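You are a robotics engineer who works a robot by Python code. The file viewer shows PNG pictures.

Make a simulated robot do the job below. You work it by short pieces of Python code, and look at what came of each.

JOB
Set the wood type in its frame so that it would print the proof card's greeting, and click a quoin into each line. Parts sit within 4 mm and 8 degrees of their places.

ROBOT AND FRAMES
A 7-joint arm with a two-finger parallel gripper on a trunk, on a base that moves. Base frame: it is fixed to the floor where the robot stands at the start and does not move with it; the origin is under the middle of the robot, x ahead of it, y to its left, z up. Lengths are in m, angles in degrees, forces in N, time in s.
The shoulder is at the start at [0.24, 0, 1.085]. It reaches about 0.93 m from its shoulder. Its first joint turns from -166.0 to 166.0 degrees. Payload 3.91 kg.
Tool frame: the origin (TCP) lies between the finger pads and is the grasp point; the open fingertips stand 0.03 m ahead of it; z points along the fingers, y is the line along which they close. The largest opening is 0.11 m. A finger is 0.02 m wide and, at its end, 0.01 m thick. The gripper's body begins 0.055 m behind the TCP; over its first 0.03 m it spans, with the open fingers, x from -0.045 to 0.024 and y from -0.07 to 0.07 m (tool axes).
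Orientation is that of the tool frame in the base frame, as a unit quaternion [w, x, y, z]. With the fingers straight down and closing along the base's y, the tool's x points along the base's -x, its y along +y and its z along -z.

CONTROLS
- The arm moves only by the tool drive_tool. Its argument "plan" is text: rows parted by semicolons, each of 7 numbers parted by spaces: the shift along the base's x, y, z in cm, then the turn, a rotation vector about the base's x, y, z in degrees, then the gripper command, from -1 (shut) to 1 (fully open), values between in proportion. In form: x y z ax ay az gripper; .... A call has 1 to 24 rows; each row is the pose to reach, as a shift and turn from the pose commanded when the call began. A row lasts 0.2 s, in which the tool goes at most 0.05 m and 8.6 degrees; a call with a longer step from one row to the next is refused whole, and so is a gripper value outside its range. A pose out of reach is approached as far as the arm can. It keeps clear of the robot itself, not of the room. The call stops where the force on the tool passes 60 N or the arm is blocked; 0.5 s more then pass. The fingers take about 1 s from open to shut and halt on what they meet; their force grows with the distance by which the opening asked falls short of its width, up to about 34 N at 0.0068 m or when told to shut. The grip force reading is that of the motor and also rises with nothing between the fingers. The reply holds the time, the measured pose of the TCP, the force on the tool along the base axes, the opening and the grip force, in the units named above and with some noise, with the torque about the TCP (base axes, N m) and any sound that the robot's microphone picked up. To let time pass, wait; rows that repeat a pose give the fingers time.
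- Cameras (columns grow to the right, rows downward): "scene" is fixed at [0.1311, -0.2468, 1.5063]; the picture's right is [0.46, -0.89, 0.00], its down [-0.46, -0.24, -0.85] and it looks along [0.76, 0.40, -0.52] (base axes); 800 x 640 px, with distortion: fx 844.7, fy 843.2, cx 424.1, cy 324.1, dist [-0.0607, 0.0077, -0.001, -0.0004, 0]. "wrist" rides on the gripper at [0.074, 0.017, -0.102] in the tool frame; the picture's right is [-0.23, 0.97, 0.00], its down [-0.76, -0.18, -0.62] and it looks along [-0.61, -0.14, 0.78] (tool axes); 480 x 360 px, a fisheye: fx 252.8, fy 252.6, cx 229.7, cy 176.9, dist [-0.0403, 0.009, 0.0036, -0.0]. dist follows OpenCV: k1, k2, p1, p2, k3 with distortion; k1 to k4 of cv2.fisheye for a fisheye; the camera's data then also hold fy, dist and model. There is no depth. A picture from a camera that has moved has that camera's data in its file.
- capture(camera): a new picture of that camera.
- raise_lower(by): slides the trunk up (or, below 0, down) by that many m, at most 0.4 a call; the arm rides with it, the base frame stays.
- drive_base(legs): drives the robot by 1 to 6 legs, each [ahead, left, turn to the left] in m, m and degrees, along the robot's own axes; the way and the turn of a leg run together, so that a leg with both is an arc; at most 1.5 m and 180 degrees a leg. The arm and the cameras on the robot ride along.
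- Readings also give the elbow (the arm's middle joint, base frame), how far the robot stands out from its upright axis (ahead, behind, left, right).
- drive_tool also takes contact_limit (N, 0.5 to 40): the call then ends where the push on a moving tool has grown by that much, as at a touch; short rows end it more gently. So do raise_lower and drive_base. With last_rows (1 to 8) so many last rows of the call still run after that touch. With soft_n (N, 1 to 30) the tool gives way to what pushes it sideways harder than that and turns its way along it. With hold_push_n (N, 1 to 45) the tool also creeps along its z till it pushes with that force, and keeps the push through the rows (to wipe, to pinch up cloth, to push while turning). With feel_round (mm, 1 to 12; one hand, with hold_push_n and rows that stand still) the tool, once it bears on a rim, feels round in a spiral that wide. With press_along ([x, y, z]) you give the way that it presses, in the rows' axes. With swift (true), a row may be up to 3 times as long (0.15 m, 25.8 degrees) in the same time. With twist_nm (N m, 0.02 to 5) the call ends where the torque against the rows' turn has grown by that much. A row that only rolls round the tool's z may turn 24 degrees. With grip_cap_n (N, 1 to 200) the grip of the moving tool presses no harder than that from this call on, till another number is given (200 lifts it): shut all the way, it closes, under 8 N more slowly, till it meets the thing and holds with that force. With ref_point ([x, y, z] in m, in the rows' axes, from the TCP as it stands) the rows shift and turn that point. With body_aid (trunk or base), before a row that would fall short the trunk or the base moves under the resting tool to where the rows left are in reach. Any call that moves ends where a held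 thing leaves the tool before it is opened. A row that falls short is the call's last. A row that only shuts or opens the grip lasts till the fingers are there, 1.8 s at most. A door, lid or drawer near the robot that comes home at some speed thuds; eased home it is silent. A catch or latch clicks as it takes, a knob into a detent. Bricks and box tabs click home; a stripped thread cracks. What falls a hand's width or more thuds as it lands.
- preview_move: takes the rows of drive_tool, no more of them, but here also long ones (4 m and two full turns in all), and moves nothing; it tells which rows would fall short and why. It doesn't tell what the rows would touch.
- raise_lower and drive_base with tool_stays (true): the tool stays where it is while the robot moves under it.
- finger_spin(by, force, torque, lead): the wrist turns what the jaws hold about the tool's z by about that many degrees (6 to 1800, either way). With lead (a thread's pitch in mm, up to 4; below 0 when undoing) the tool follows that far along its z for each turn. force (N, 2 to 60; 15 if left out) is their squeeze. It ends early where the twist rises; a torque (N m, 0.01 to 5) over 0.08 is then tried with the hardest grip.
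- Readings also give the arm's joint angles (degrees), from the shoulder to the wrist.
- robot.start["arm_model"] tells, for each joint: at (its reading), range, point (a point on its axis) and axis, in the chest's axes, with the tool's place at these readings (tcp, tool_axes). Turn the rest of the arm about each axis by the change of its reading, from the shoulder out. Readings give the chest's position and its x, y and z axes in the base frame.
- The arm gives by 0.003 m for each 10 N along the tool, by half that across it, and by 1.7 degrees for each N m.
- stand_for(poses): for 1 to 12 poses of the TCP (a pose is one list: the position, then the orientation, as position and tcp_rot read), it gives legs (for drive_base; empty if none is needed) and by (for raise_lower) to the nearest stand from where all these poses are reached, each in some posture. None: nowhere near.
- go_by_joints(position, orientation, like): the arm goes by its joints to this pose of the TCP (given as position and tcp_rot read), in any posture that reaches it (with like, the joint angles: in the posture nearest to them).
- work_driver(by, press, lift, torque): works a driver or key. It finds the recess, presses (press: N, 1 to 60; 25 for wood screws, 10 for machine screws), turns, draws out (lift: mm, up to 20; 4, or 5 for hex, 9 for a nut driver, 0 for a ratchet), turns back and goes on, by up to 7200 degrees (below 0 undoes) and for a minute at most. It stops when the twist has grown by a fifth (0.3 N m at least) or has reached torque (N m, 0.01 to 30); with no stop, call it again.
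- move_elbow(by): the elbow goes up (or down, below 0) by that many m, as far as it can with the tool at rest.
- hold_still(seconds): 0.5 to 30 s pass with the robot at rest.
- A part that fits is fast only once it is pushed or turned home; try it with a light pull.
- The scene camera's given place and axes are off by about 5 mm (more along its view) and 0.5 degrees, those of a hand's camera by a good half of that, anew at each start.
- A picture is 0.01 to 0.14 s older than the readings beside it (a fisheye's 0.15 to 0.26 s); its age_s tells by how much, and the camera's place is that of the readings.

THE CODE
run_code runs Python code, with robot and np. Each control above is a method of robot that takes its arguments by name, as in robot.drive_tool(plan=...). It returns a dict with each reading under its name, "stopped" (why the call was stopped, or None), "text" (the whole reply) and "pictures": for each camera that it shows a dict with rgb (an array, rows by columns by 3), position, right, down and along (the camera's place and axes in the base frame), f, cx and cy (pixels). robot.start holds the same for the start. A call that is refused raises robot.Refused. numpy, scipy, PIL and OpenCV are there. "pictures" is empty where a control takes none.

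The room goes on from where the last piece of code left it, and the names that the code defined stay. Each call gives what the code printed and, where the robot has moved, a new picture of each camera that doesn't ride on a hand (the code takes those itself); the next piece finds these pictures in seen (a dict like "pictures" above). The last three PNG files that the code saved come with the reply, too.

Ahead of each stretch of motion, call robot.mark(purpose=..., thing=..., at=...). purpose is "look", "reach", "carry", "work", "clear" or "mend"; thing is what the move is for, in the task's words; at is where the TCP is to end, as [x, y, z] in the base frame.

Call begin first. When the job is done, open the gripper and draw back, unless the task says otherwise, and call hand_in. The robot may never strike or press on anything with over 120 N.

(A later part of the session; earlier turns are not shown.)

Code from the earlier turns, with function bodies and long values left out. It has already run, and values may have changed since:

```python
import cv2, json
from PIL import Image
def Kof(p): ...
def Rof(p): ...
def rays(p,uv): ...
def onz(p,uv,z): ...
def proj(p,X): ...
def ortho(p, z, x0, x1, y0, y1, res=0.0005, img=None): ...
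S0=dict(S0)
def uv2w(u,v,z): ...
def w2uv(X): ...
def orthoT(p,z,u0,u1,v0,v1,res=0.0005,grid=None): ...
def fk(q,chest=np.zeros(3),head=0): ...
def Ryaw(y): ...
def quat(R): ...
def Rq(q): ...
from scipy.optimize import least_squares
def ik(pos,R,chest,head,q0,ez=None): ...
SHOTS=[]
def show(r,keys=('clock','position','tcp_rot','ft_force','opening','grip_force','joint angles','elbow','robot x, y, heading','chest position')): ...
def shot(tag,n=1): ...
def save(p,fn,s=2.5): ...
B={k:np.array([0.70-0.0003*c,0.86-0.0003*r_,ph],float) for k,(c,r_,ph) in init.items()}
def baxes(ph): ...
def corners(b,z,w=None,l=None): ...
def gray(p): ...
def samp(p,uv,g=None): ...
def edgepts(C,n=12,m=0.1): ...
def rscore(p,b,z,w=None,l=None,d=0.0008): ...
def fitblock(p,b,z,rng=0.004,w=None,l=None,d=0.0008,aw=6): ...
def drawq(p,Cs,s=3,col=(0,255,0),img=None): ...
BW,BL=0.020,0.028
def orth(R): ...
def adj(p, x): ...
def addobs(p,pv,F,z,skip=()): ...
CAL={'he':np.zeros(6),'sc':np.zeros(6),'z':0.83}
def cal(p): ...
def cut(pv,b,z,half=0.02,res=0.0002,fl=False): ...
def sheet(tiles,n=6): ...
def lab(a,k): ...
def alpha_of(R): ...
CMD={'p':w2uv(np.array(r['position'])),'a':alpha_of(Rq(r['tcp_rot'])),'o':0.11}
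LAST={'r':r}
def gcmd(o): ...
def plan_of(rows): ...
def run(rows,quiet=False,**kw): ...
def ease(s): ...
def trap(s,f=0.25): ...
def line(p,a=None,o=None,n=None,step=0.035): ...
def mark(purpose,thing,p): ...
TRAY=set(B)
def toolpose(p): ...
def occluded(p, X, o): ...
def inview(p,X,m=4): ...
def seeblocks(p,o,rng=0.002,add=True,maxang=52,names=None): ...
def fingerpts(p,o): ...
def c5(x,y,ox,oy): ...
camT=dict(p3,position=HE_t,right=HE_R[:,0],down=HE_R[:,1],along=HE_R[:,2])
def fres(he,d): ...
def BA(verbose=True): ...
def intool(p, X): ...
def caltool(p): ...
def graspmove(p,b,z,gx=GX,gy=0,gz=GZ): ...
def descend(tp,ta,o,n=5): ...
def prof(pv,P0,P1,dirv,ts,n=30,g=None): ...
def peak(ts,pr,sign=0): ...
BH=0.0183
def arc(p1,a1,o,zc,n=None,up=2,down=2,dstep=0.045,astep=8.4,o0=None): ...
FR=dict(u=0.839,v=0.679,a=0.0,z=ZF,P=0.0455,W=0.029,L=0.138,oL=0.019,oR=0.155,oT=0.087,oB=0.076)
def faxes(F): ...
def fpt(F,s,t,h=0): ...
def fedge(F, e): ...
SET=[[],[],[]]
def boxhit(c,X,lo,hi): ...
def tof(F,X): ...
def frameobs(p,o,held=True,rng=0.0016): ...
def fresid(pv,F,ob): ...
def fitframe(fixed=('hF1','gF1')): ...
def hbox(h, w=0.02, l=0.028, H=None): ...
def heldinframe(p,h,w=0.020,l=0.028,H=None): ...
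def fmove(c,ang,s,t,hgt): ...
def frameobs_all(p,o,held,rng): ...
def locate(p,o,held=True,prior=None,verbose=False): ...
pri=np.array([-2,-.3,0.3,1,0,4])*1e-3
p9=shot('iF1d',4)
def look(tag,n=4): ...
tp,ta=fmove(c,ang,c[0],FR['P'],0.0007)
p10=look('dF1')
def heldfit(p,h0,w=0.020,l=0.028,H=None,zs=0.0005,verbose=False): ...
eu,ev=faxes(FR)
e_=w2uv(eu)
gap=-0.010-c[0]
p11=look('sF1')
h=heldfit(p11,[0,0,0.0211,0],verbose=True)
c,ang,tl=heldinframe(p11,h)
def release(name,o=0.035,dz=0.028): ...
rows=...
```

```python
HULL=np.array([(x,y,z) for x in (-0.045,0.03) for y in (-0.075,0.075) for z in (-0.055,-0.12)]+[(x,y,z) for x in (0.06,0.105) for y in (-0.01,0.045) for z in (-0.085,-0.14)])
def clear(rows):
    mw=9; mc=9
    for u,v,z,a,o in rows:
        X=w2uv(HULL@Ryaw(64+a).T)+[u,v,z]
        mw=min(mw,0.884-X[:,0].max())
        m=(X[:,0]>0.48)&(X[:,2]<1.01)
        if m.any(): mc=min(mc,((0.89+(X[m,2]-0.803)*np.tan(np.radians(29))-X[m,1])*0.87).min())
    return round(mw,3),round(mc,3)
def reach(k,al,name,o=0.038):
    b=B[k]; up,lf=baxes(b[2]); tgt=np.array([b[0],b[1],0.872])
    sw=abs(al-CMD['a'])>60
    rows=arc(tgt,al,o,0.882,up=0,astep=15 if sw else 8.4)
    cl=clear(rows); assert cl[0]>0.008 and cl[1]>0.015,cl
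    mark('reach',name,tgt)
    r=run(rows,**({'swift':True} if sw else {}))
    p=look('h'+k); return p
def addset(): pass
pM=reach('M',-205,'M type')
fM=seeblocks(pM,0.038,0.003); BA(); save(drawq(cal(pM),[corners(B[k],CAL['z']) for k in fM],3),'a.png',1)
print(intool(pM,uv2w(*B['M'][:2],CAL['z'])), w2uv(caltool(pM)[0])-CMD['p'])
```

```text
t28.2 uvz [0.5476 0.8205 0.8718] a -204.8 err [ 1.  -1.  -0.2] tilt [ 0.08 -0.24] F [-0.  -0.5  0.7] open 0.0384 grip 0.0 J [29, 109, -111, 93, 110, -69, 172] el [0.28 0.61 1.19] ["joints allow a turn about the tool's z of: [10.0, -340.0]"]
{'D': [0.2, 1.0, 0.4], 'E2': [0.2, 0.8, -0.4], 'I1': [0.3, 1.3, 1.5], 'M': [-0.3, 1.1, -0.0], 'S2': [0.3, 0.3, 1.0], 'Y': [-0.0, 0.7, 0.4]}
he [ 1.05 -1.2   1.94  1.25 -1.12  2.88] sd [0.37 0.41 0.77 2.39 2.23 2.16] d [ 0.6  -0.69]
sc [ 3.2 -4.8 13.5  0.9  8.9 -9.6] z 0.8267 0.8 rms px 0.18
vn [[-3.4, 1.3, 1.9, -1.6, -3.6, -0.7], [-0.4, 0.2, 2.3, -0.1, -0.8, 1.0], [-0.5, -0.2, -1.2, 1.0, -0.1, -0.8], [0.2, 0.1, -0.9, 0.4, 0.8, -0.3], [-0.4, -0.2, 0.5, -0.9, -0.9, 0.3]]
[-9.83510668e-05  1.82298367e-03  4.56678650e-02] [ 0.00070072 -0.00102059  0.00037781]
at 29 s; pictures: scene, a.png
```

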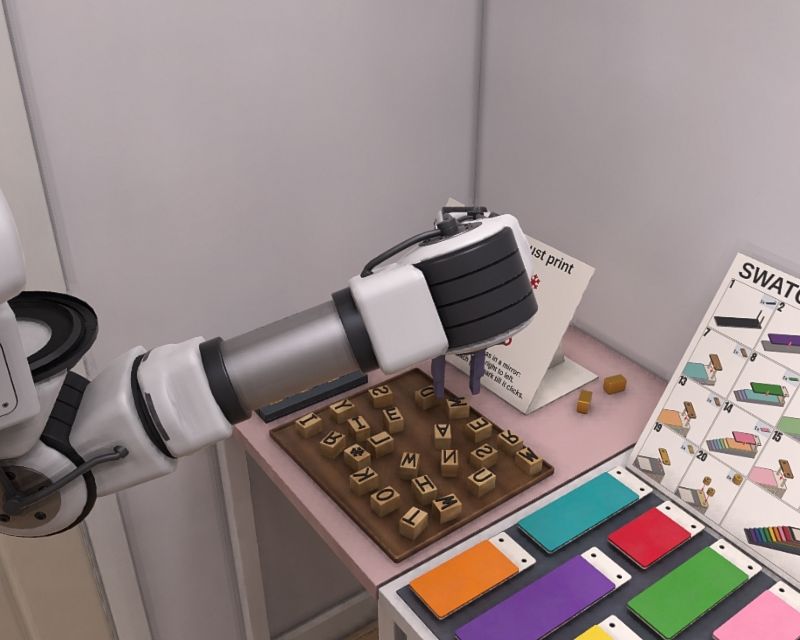

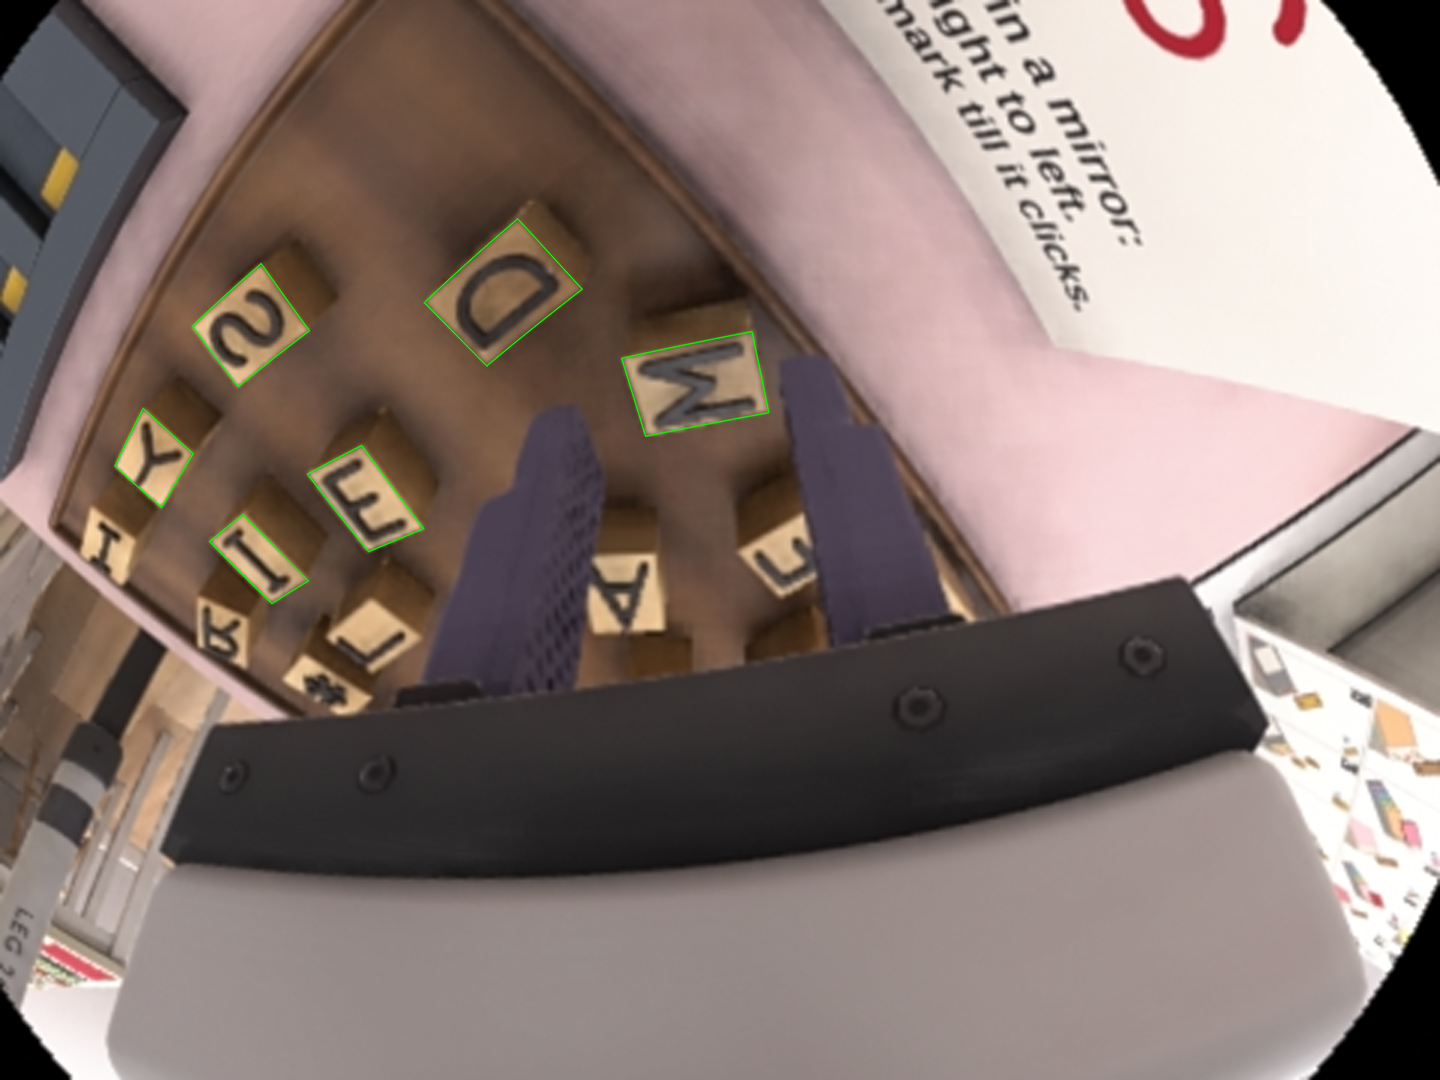

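```python
GX,GZ=-0.0015,0.022
HELD={}
def grab(k,p,name,o=0.038,gx=None,gy=0.0):
    gx=GX if gx is None else gx
    f=fitblock(cal(p),B[k],CAL['z'],0.001,d=0.0005,aw=2)[0]
    assert np.linalg.norm(f[:2]-B[k][:2])<0.002,(f,B[k])
    tp,ta=graspmove(p,f,CAL['z'],gx,gy,GZ)
    print('grasp shift',((tp-CMD['p'])*1e3).round(1),round(ta-CMD['a'],1))
    mark('reach',name,tp)
    r=run(descend(tp,ta,o,4),contact_limit=4)
    assert not r['stopped'],r['stopped']
    HELD.update(k=k,h=np.array([gx,0,GZ,0]))
def slot(i):
    return (min(SET[i])-0.020) if SET[i] else -0.0101
def carry(i,name,slack=0.004):
    h=HELD['h']; s=slot(i)-slack
    X=w2uv(fpt(FR,s,FR['P']*(1-i),0.004))+np.array([h[0],0,h[2]+BH])-CAL['off']
    a1=FR['a']*-1+0.55
    sw=abs(a1-CMD['a'])>60
    rows=[(*CMD['p'],CMD['a'],0.0)]+arc(X+[0,0,0.008],a1,0.0,0.880,astep=15 if sw else 8.4,up=3 if sw else 2)+[(*X,a1,0.0)]
    cl=clear(rows); assert cl[0]>0.008 and cl[1]>0.015,cl
    mark('carry',name,X)
    r=run(rows,grip_cap_n=15,**({'swift':True} if sw else {}))
    assert not r['stopped'],r['stopped']
    assert 0.025<r['opening']<0.0295,r['opening']
    TRAY.discard(HELD['k'])
    p=look('c'+HELD['k']); locate(p,0.028,True,pri,True)
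    HELD['h']=heldfit(p,h,verbose=True); c,ang,tl=heldinframe(p,HELD['h'])
    CAL['off']=w2uv(caltool(p)[0])-CMD['p']
    print('block',((c-[slot(i),FR['P']*(1-i),0])*1e3).round(2),round(ang,2),tl.round(2),'off',(CAL['off']*1e3).round(1))
    return p
def viewplace(p,fn='b.png'):
    ct=dict(adj(camT,CAL['he']),rgb=p['rgb']); Cb=hbox(HELD['h']); a=drawq(ct,[Cb[[0,1,5,4]]],4)
    G=[np.array([fpt(FR,s,FR['P']*(1-i)+t*FR['W']/2) for s,t in [(0,1),(0,-1),(-FR['L'],-1),(-FR['L'],1)]]) for i in range(3)]
    a=drawq(cal(p),G,4,(255,80,80),a); Image.fromarray(a[:900,400:1700]).save(fn)
pri=np.array([-1.5,0,0.3,0,0.7,1.5])*1e-3
grab('M',pM,'M type')
pc=carry(0,'M type'); viewplace(pc)
```

```text
grasp shift [  0.4   2.2 -23.7] 0.1
t30.2 uvz [0.5485 0.8243 0.8489] a -204.8 err [1.6 0.6 0.6] tilt [ 0.08 -0.24] F [-0.3 -0.2 -0.1] open 0.0384 grip 0.1 J [28, 107, -112, 92, 108, -68, 172] el [0.28 0.61 1.18] ["joints allow a turn about the tool's z of: [0.0, -340.0]"]
t36.0 uvz [0.8032 0.7242 0.8616] a 0.2 err [ 1.  -1.   0.5] tilt [0.01 0.41] F [-0.5  0.4  0.6] open 0.0273 grip 12.5 J [0, 96, -99, 84, 96, -82, -6] el [0.45 0.65 1.12] ["joints allow a turn about the tool's z of: [180.0, -160.0]"]
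loc n 60 end 8 vn [-1.2 -0.3  0.6  0.5  0.8  0.1] rms 0.68
held [-1.35  0.45 22.08  0.13] res [ 0.2  0.2  0.7 -0.6  0.7  0.2  0.1]
block [-3.42  0.27  3.97] -0.28 [-0.06  0.22] off [1.  1.9 1.1]
at 37 s; pictures: scene, b.png
```

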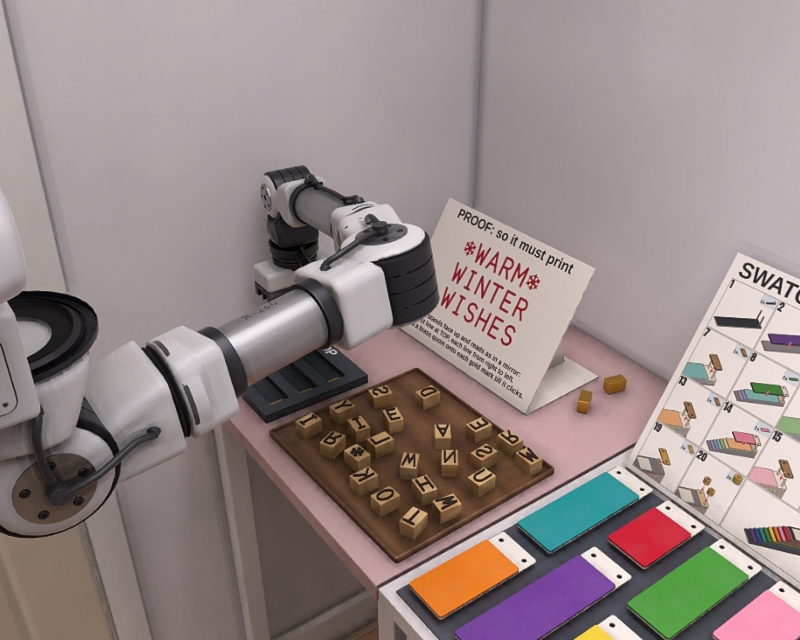

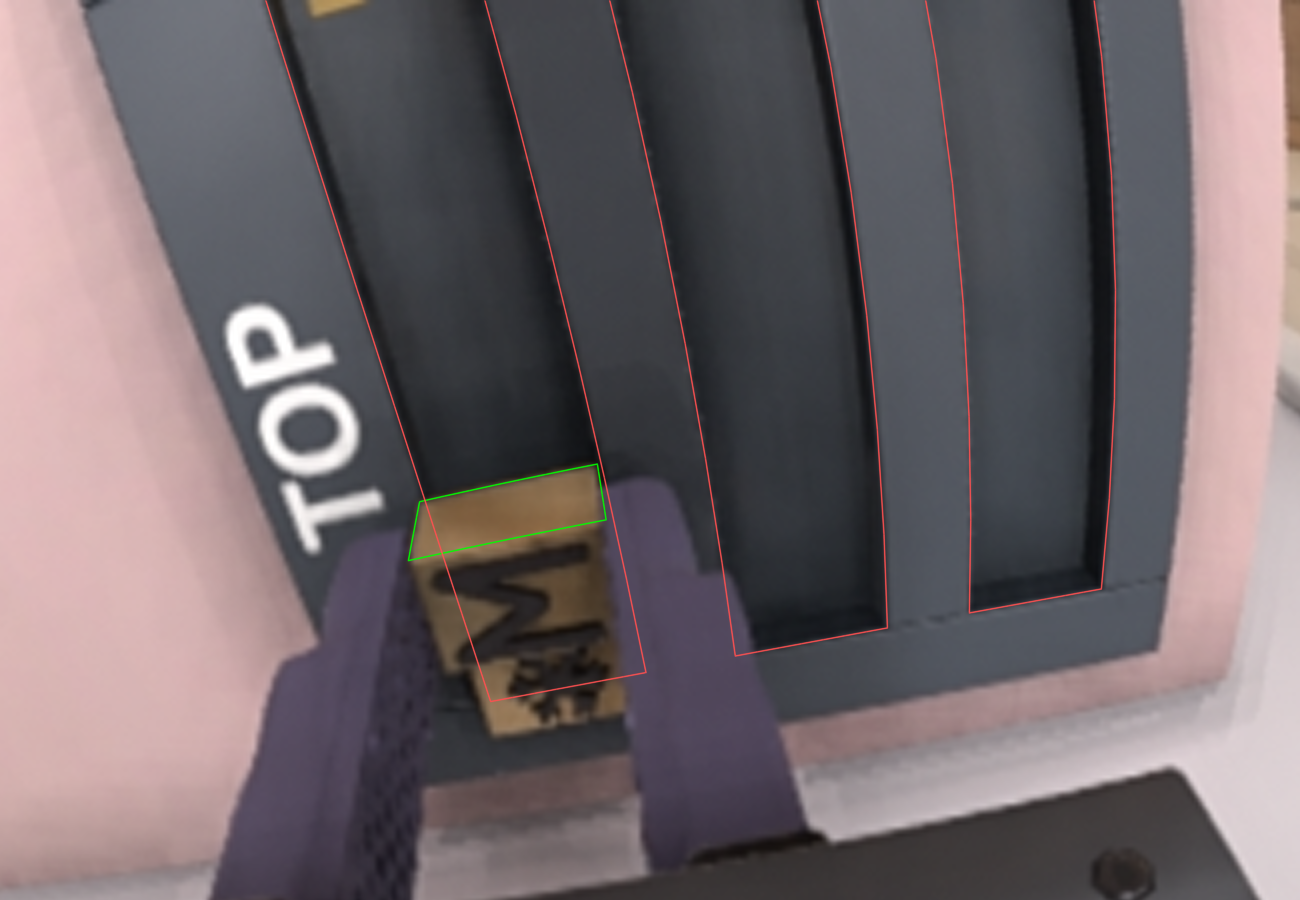

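```python
def insert(i,p,name,over=0.0004,depth=0.0085):
    c,ang,tl=heldinframe(p,HELD['h']); t=FR['P']*(1-i); s1=slot(i); s0=c[0]
    if s0>s1-0.002: s0=s1-0.003
    way=[(s0,0.002),(s0,0.0005),(s0,-0.002),(s0,-0.005),(s0+0.0003,-depth+0.0005),((s0+s1)/2,-depth),(s1+over,-depth)]
    rows=[]
    for s,hh in way:
        tp,ta=fmove(c,ang,s,t,hh); rows.append((*tp,ta,0.0))
    mark('carry',name,rows[-1][:3])
    r=run(rows,contact_limit=3.5)
    return r,rows
def check(i,name):
    p=look('s'+HELD['k']); F=w2uv(np.array(LAST['r']['ft_force']))
    locate(p,0.028,True,pri); h=heldfit(p,HELD['h']); c,ang,tl=heldinframe(p,h)
    print('seated',((c-[slot(i),FR['P']*(1-i),0])*1e3).round(2),round(ang,2),'F',F.round(1),'h',(h*[1e3,1e3,1e3,1]).round(1))
    return p,c
r,rows=insert(0,pc,'M type')
ps,c=check(0,'M type'); viewplace(ps)
```

```text
t38.3 uvz [0.8074 0.722  0.8496] a 0.5 err [ 1.3 -2.9  1. ] tilt [-0.44  0.27] F [0.5 0.1 0.2] open 0.0273 grip 12.3 J [-1, 94, -100, 83, 95, -81, -7] el [0.46 0.65 1.11] ["joints allow a turn about the tool's z of: [180.0, -160.0]"]
code18:8: RuntimeWarning: invalid value encountered in scalar divide
  return float((ts[lo:hi]*w_).sum()/w_.sum()),float(d[i])
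Traceback (most recent call last):
  File "code31", line 18, in <module>
    ps,c=check(0,'M type'); viewplace(ps)
         ~~~~~^^^^^^^^^^^^
  File "code31", line 14, in check
    locate(p,0.028,True,pri); h=heldfit(p,HELD['h']); c,ang,tl=heldinframe(p,h)
                                ~~~~~~~^^^^^^^^^^^^^
  File "code27", line 16, in heldfit
    s=least_squares(res,h*[1e3,1e3,1e3,1],loss='soft_l1'); h=s.x*[1e-3,1e-3,1e-3,1]
ValueError: Residuals are not finite in the initial point.
at 39 s; pictures: scene
```

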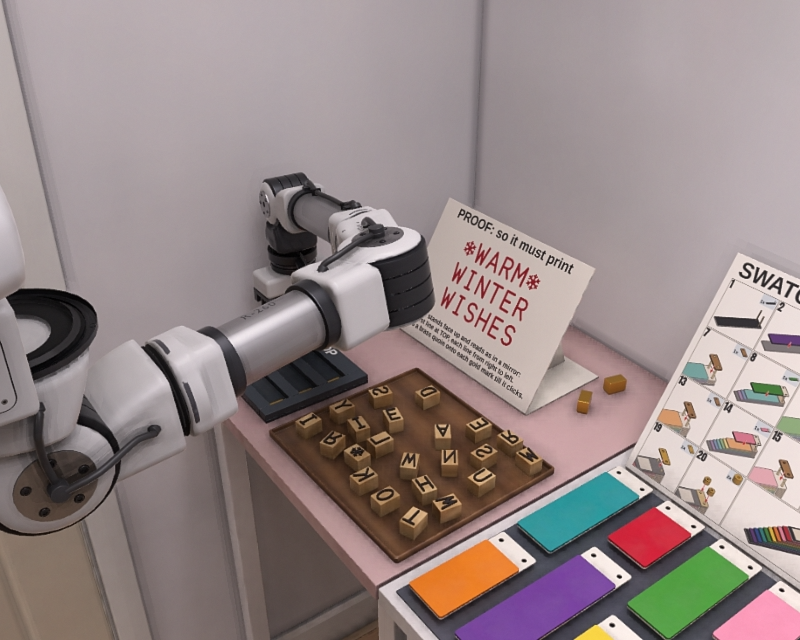

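```python
def heldfit(p,h0,w=0.020,l=0.028,H=None,zs=0.0003,verbose=False):
    ct=dict(adj(camT,CAL['he']),rgb=p['rgb']); a=p['rgb'].astype(float); gw=a[...,0]-a[...,2]
    h=np.array(h0,float)
    for rng in (0.003,0.0012):
        C=hbox(h,w,l,H); ts=np.arange(-rng,rng+1e-9,0.00004); ob=[]
        X_,Y_=np.array([1.,0,0]),np.array([0,1.,0])
        for ia,ib,f0,f1,nv,sg,wt in [(4,5,.1,.5,X_,-1,1),(4,5,.5,.9,X_,-1,1),(0,4,.6,.88,Y_,-1,1),(1,5,.6,.88,-Y_,-1,1)]:
            P0,P1=C[ia]+(C[ib]-C[ia])*f0,C[ia]+(C[ib]-C[ia])*f1
            t,st=peak(ts,prof(ct,P0,P1,nv,ts,16,gw),sg)
            if np.isfinite(t) and st>0.3: ob.append((ia,ib,proj(ct,(P0+P1)/2+nv*t)[0],wt))
        def res(x):
            hh=np.r_[x*1e-3,0]; q=proj(ct,hbox(hh,w,l,H)); out=[]
            for ia,ib,m,wt in ob:
                d=q[ib]-q[ia]; d/=np.linalg.norm(d); e=m-q[ia]; out.append((d[0]*e[1]-d[1]*e[0])*wt/0.3)
            return np.r_[out,(hh[2]-h0[2])/zs,(hh[:2]-np.array(h0[:2]))/0.004]
        s=least_squares(res,h[:3]*1e3,loss='soft_l1'); h=np.r_[s.x*1e-3,0]
    if verbose: print('held',s.x.round(2),'n',len(ob),'res',s.fun.round(1))
    return h
ps=SHOTS[-1]; h=heldfit(ps,HELD['h'],verbose=True); c,ang,tl=heldinframe(ps,h)
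print(((c-[slot(0),FR['P'],0])*1e3).round(2),ang,w2uv(np.array(LAST['r']['ft_force']))); viewplace(ps)
```

```text
held [-1.38  0.14 22.16] n 4 res [ 0.3  0.1 -1.2  1.9  0.3 -0.  -0.1]
[ 0.56 -0.36 -7.71] 0.19916902518750365 [0.0810587  0.85054658 0.1       ]
at 39 s; pictures: b.png
```

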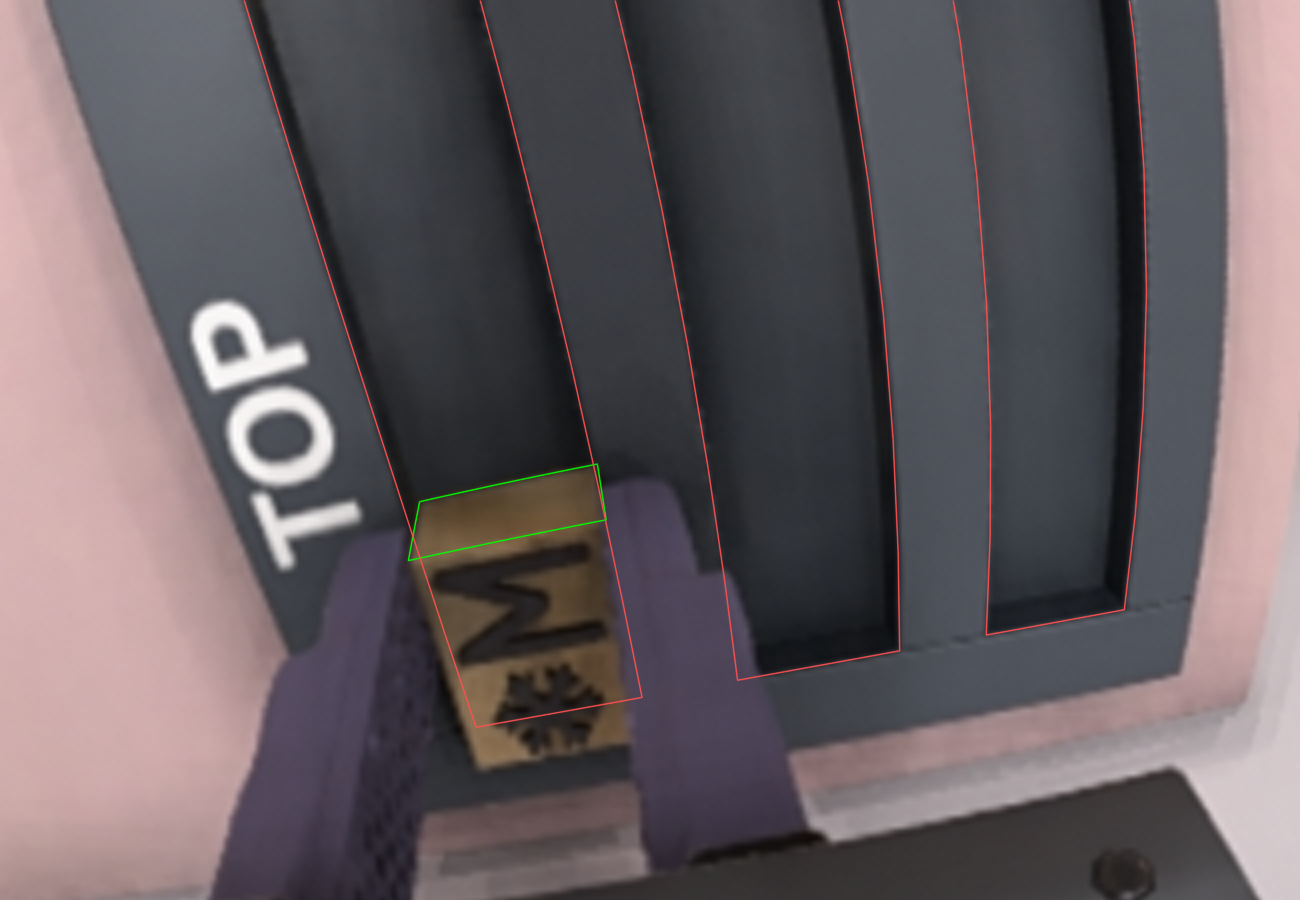

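```python
SET[0].append(float(c[0]))
def localize_tray(p,o,k):
    # fit the seen blocks, then the view's pose from them; the hand-eye stays
    p['vn']=np.zeros(6); f=seeblocks(p,o,0.003,add=False)
    obs={n:proj(cal(p),corners(b,CAL['z'])) for n,b in f.items()}
    good=[n for n in f if np.linalg.norm(f[n][:2]-B[n][:2])<0.0045]
    def res(x): return np.r_[np.concatenate([(proj(adj(p,CAL['he']+x*1e-3),corners(B[n],CAL['z']))-obs[n]).ravel()/0.6 for n in good]),x/np.array([.8]*3+[2.5]*3)]
    s=least_squares(res,np.zeros(6),loss='soft_l1'); p['vn']=s.x*1e-3
    print('vn',s.x.round(1),'target in tool',(intool(p,uv2w(*B[k][:2],CAL['z']))*1e3).round(1))
    return f
def fingerclear(k,o,gx=None,gy=0.0,al=None):
    gx=GX if gx is None else gx
    b=B[k].copy()
    if al is not None: b[2]=al
    up,lf=baxes(b[2]); c=uv2w(b[0],b[1],0)+lf*gx+up*gy; out=[]
    for sg in (1,-1):
        P=np.array([c+up*sg*(o/2+d)+lf*e for d in np.linspace(0,0.0105,6) for e in np.linspace(-.01,.01,11)]); best=(9,None)
        for n in TRAY-{k}:
            u2,l2=baxes(B[n][2]); d=P-uv2w(B[n][0],B[n][1],0)
            q=np.c_[np.abs(d@u2)-BL/2,np.abs(d@l2)-BW/2]; dist=(np.linalg.norm(np.maximum(q,0),axis=1)+np.minimum(q.max(1),0)).min()
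            if dist<best[0]: best=(dist,n)
        out.append((round(float(best[0])*1e3,1),best[1]))
    return out
def viewpick(p,k,f,fn='a.png'):
    a=drawq(cal(p),[corners(B[n],CAL['z']) for n in f],3); Image.fromarray(a[:760,150:1300]).save(fn)
keep=set(TRAY)
for k in ['R2','A','W3','F2','R1','E1','T','N','I1','W2','S2','E2','H','S1','I2','W1']:
    print(k,B[k].round(4),fingerclear(k,0.036)); TRAY.discard(k)
TRAY.update(keep)
r=release('M type')
pk=reach('R2',B['R2'][2],'R type',0.035)
f=localize_tray(pk,0.035,'R2'); viewpick(pk,'R2',f)
```

```text
R2 [   0.5775    0.6453 -155.3701] [(17.9, 'F2'), (4.3, 'I1')]
A [   0.5092    0.7684 -124.895 ] [(8.4, 'N'), (22.4, 'E1')]
W3 [  0.4026   0.6927 171.1924] [(0.1, 'T'), (17.0, 'U')]
F2 [ 0.5372  0.657  95.3883] [(13.1, 'I1'), (0.5, 'K')]
R1 [  0.4487   0.8299 -87.0576] [(-2.8, 'W1'), (5.2, 'E1')]
E1 [ 0.4927  0.8151 -1.1454] [(41.7, 'S1'), (23.7, 'S1')]
T [   0.4059    0.6476 -160.3258] [(32.7, 'O'), (8.1, 'H')]
N [ 0.4636  0.7442 52.9021] [(16.8, 'S1'), (12.1, 'U')]
I1 [ 0.5845  0.6896 81.5971] [(4.7, 'Y'), (2.6, 'L')]
W2 [   0.4872    0.7007 -134.9104] [(3.9, 'H'), (17.1, 'L')]
S2 [  0.6268   0.7521 -11.2835] [(16.1, 'D'), (15.2, 'Y')]
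E2 [   0.5746    0.7364 -104.6681] [(9.6, 'L'), (29.5, 'Y')]
H [ 0.4423  0.6899 80.8355] [(28.9, 'O'), (29.1, 'O')]
S1 [0.4466 0.785  5.2281] [(15.3, 'W1'), (8.6, 'U')]
I2 [0.628  0.6402 7.6724] [(8.7, 'Y'), (55.0, 'Y')]
W1 [ 0.4084  0.8255 89.1207] [(50.8, 'U'), (50.5, 'U')]
t40.3 uvz [0.7999 0.7236 0.8757] a 0.5 err [-0.2 -1.3 -0.9] tilt [-0.44  0.27] F [ 0.5  0.2 -0.3] open 0.0355 grip 0.1 J [0, 97, -99, 84, 98, -83, -7] el [0.45 0.65 1.13] ["joints allow a turn about the tool's z of: [180.0, -160.0]"]
t43.3 uvz [0.5786 0.6445 0.8727] a -155.5 err [ 1.1 -0.8  0.7] tilt [0. 0.] F [ 0.  -0.1  0.1] open 0.0355 grip 0.0 J [37, 107, -101, 126, 98, -71, 152] el [0.24 0.59 1.19] ["joints allow a turn about the tool's z of: [20.0, -320.0]"]
{'D': [-0.7, -1.9, -0.2], 'E2': [-0.8, -2.2, -1.1], 'F2': [-0.4, -2.4, 0.3], 'I2': [-0.4, -2.1, 0.8], 'R2': [-0.7, -1.5, -0.6], 'S2': [-0.5, -2.3, 0.6], 'Y': [-0.5, -2.6, -0.7]}
vn [ 2.2  0.1 -0.1  0.8  0.1 -0.2] target in tool [ 0.9 -2.1 47.5]
at 44 s; pictures: scene, a.png
```

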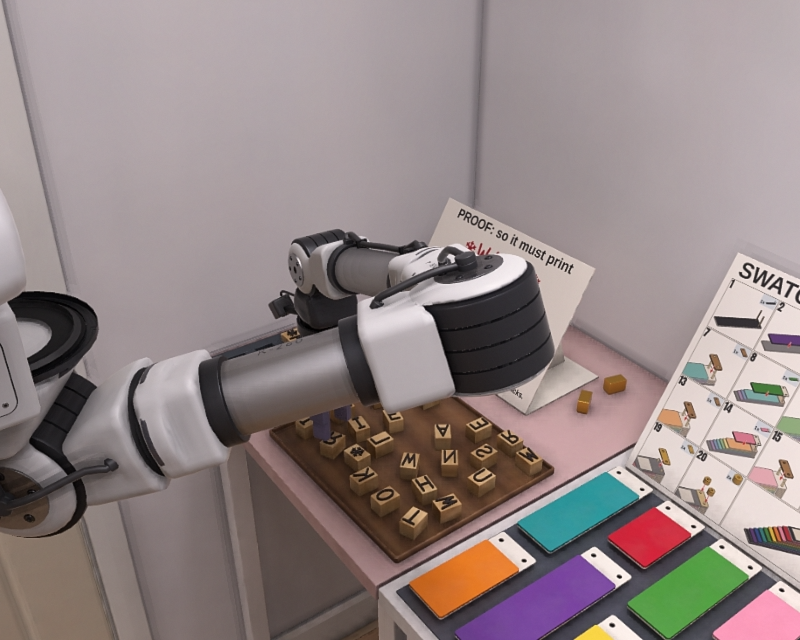

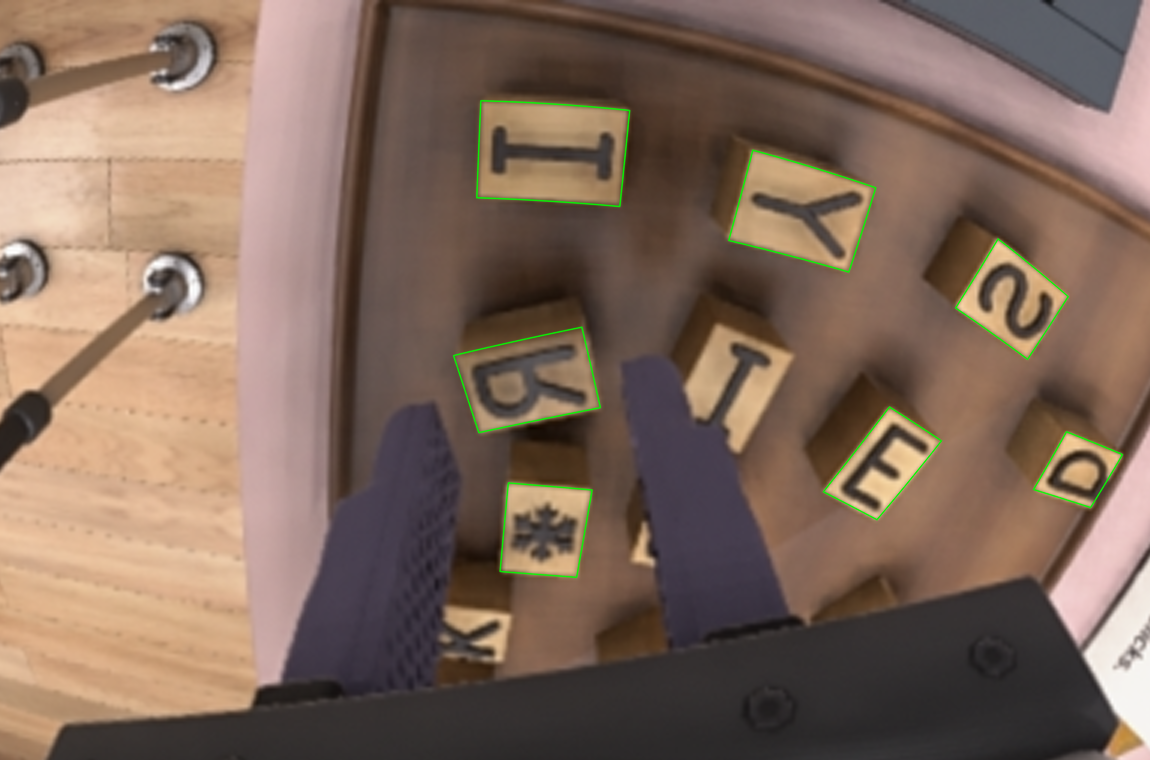

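```python
grab('R2',pk,'R type',0.035)
pc=carry(0,'R type'); viewplace(pc)
```

```text
grasp shift [  1.1  -2.1 -25.5] -0.4
t45.4 uvz [0.5792 0.6419 0.8474] a -155.9 err [ 0.6 -1.2  0.9] tilt [ 0.15 -0.07] F [-0.3 -0.5 -0.2] open 0.0355 grip 0.0 J [36, 105, -104, 126, 95, -69, 154] el [0.24 0.59 1.18] ["joints allow a turn about the tool's z of: [20.0, -320.0]"]
t50.3 uvz [0.7808 0.7234 0.8634] a 0.2 err [-1.2 -1.3  2.3] tilt [-0.16  0.04] F [ 0.1 -0.6  0.2] open 0.0272 grip 13.1 J [3, 95, -98, 88, 96, -82, -6] el [0.43 0.65 1.11] ["joints allow a turn about the tool's z of: [180.0, -160.0]"]
loc n 59 end 2 vn [-1.9  0.2  0.3  1.3  1.6  0.5] rms 0.59
held [-1.03  0.16 22.08] n 4 res [ 0.3  0.1 -1.1  1.7  0.3  0.1  0. ]
block [-4.86 -0.56  4.11] -0.26 [-0.17 -0.21] off [0.8 1.7 1.2]
at 51 s; pictures: scene, b.png
```

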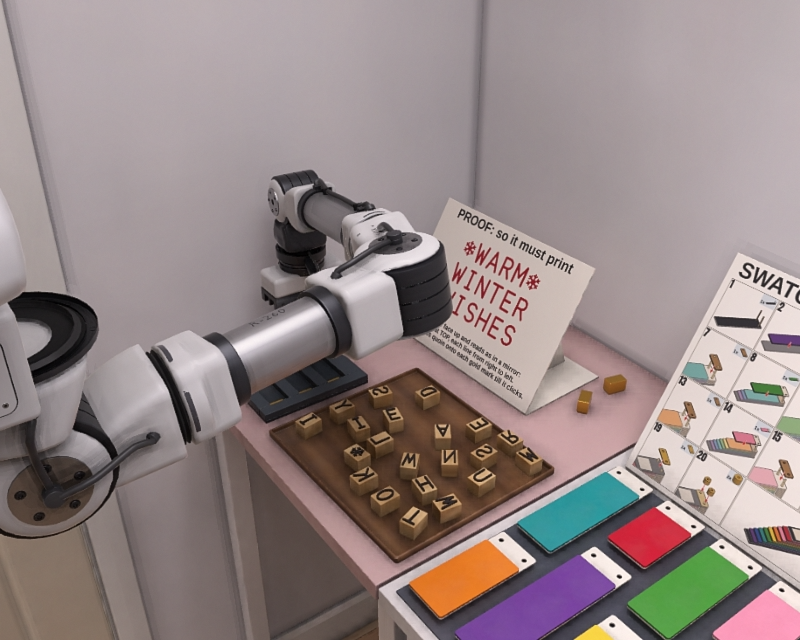

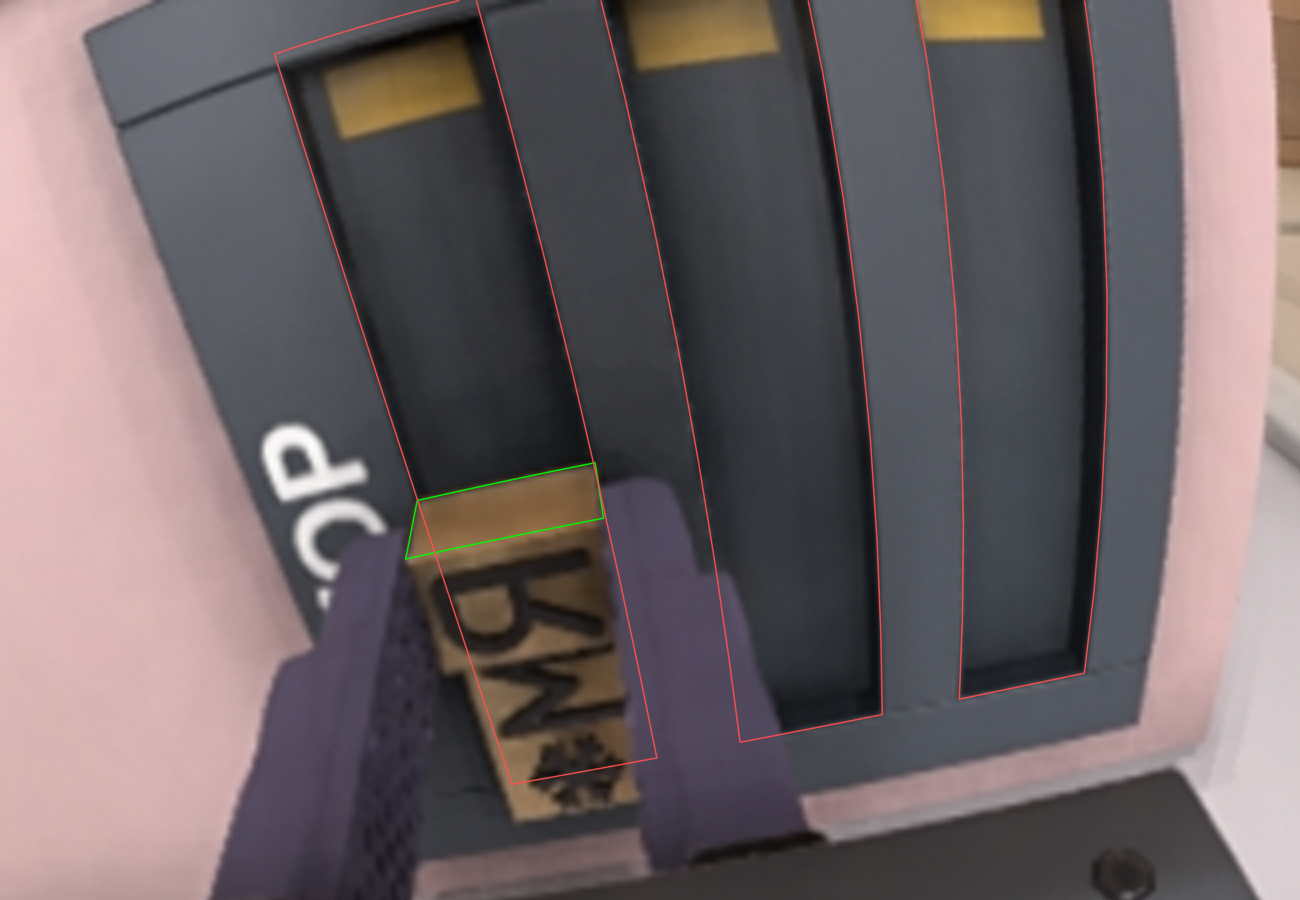

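```python
FR['L']=0.1345
keepSET=[list(s) for s in SET]
vs=[p for p in SHOTS if p['tag'] in ('iF1d','dF1','sF1','cM','sM','cR2')]
FOBS=[(p,p['fob']) for p in vs[:-1]]+[(pc,frameobs(pc,0.028,True,0.002))]
print([o[0] for o in FOBS[-1][1] if o[0][0]=='o'])
def fitframe2():
    # shape only; each view keeps a free pose
    keys=['P','W','L','oL','oT','oB']; x0=np.array([FR[k] for k in keys]); n=len(FOBS)
    def res(x):
        F=dict(FR,**dict(zip(keys,x0+x[:6]*1e-3))); out=[x[:6]/2]
        for i,(p,ob) in enumerate(FOBS):
            dv=x[6+6*i:12+6*i]; out+=[fresid(adj(p,CAL['he']+dv*1e-3),F,ob)/0.25,(dv-pri*1e3)/np.array([1.]*3+[2.5]*3)]
        return np.concatenate(out)
    s=least_squares(res,np.r_[np.zeros(6),np.ravel([p['vn']*1e3 for p,_ in FOBS])],loss='soft_l1')
    FR.update(dict(zip(keys,x0+s.x[:6]*1e-3)))
    for i,(p,ob) in enumerate(FOBS): p['vn']=s.x[6+6*i:12+6*i]*1e-3
    print({k:round(float(v),5) for k,v in FR.items()},np.sqrt(np.mean(s.fun**2)).round(2))
fitframe2()
HELD['h'][1]=0.0002
locate(pc,0.028,True,pri,True); c,ang,tl=heldinframe(pc,HELD['h']); print(((c-[slot(0),FR['P'],0])*1e3).round(2),ang)
r,rows=insert(0,pc,'R type',over=0.0008,depth=0.009)
ps,c=check(0,'R type'); viewplace(ps)
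```

```text
[('o', 'oT'), ('o', 'oT'), ('o', 'oT'), ('o', 'oB'), ('o', 'oT'), ('o', 'oB'), ('o', 'oT'), ('o', 'oB'), ('o', 'oT'), ('o', 'oB'), ('o', 'oB'), ('o', 'oB'), ('o', 'oB'), ('o', 'oB'), ('o', 'gr'), ('o', 'gl'), ('o', 'gl')]
{'u': 0.83798, 'v': 0.68159, 'a': 0.25913, 'z': 0.81781, 'P': 0.0447, 'W': 0.0285, 'L': 0.13512, 'oL': 0.01801, 'oR': 0.15725, 'oT': 0.08503, 'oB': 0.07546} 0.64
loc n 60 end 3 vn [-1.9  0.2  0.7  1.3  1.9  0.9] rms 0.58
[-4.68 -0.57  3.84] -0.2679298300031136
t52.6 uvz [0.7879 0.7239 0.8491] a 0.4 err [ 0.3 -1.4  0.9] tilt [-0.26 -0.02] F [-1.3  0.4 -0.3] open 0.0272 grip 12.7 J [2, 94, -99, 86, 94, -82, -7] el [0.44 0.65 1.1 ] ["joints allow a turn about the tool's z of: [180.0, -160.0]"]
seated [ 1.68  0.25 -9.06] 0.2 F [ 0.2  0.1 -0.7] h [-1.   0.2 22.   0. ]
at 53 s; pictures: scene, b.png
```

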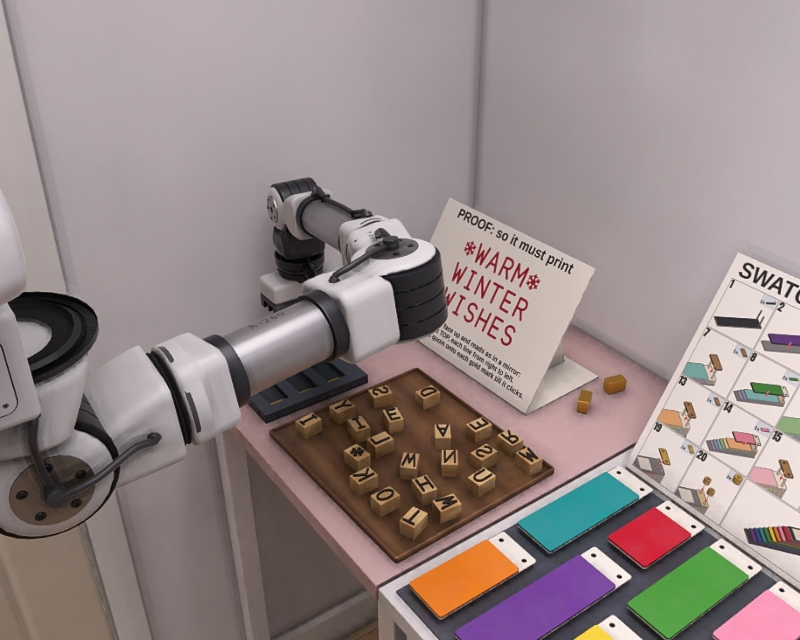

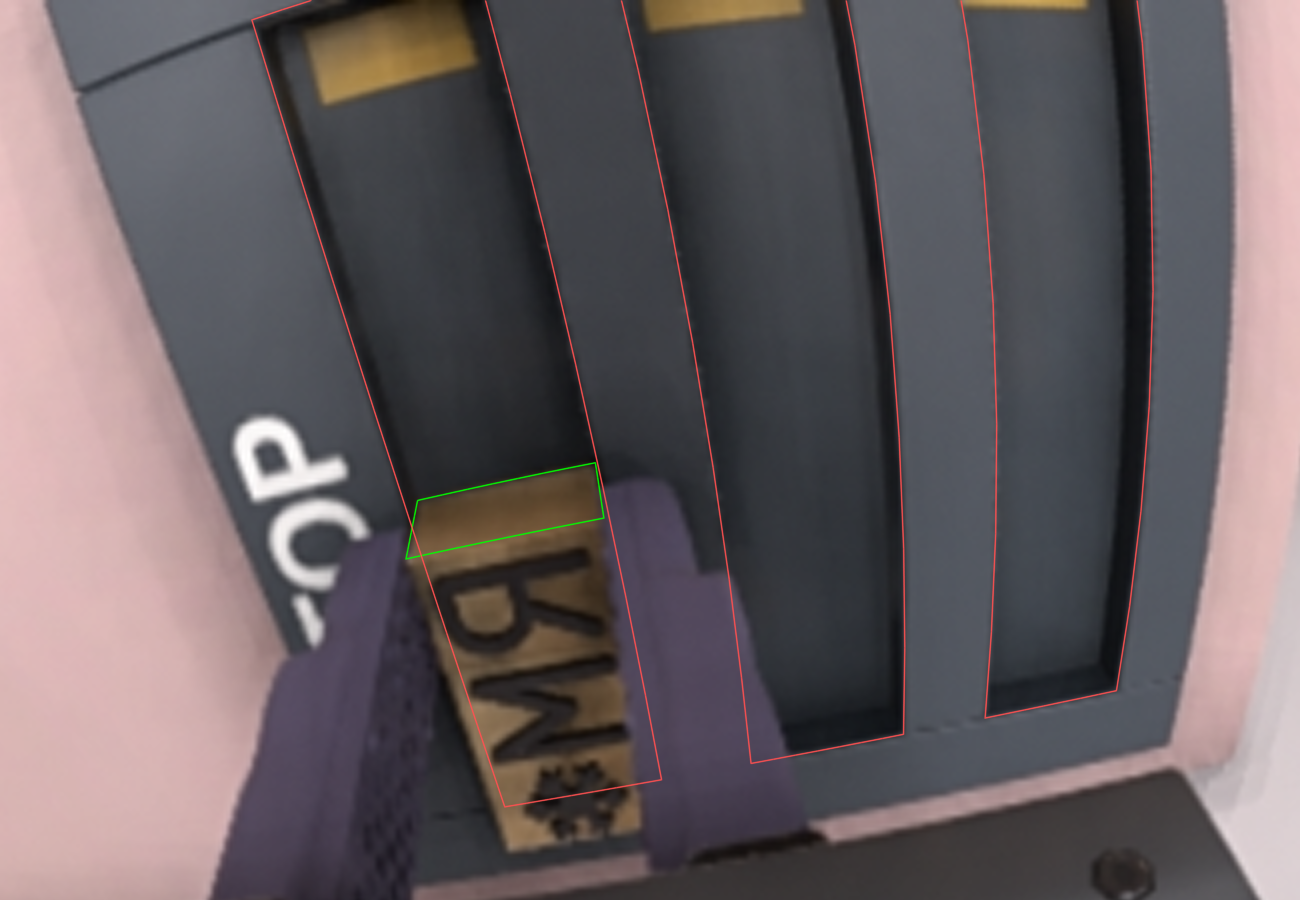

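```python
def orthoF(pv,hh,s0,s1,t0,t1,res=0.00015,grid=0.02):
    ts_=np.arange(t1,t0,-res); ss=np.arange(s1,s0,-res); T_,S_=np.meshgrid(ts_,ss,indexing='ij')
    q=proj(pv,fpt(FR,S_.ravel(),T_.ravel(),np.full(S_.size,hh))).astype(np.float32)
    o=cv2.remap(pv['rgb'],q[:,0].reshape(S_.shape),q[:,1].reshape(S_.shape),cv2.INTER_CUBIC)
    if grid:
        for s in np.arange(0,s0,-grid):
            c_=int(round((s1-s)/res)); cv2.line(o,(c_,0),(c_,25),(0,255,0),1); cv2.line(o,(c_,o.shape[0]-25),(c_,o.shape[0]),(0,255,0),1)
    return o
print(ps['vn']*1e3,pc['vn']*1e3,[o[0] for o in ps['fob'] if fedge(FR,o[0])[0]==0], w2uv(caltool(ps)[0])-CMD['p'])
Image.fromarray(np.vstack([orthoF(cal(ps),0.0093,-0.15,0.025,0.026,0.064),orthoF(cal(pc),0.0093,-0.15,0.025,0.026,0.064),orthoF(cal(ps),0.0,-0.15,0.025,-0.064,-0.026),orthoF(cal(ps),-0.009,-0.15,0.025,-0.064,-0.026)])).save('a.png')
sc=robot.capture(camera='scene')['pictures']['scene']
Image.fromarray(np.hstack([cv2.resize(x[350:430,240:380],None,fx=5,fy=5,interpolation=cv2.INTER_CUBIC) for x in (S0['rgb'],sc['rgb'])])).save('b.png')
```

```text
[-2.90739199  1.50552219  0.38264747 -0.72704745  2.40943343  1.10253114] [-1.87943463  0.20509198  0.65804672  1.29931485  1.92565433  0.8999347 ] [('o', 'gl'), ('o', 'gl')] [0.00184881 0.00183731 0.00086119]
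at 53 s; pictures: a.png, b.png
```

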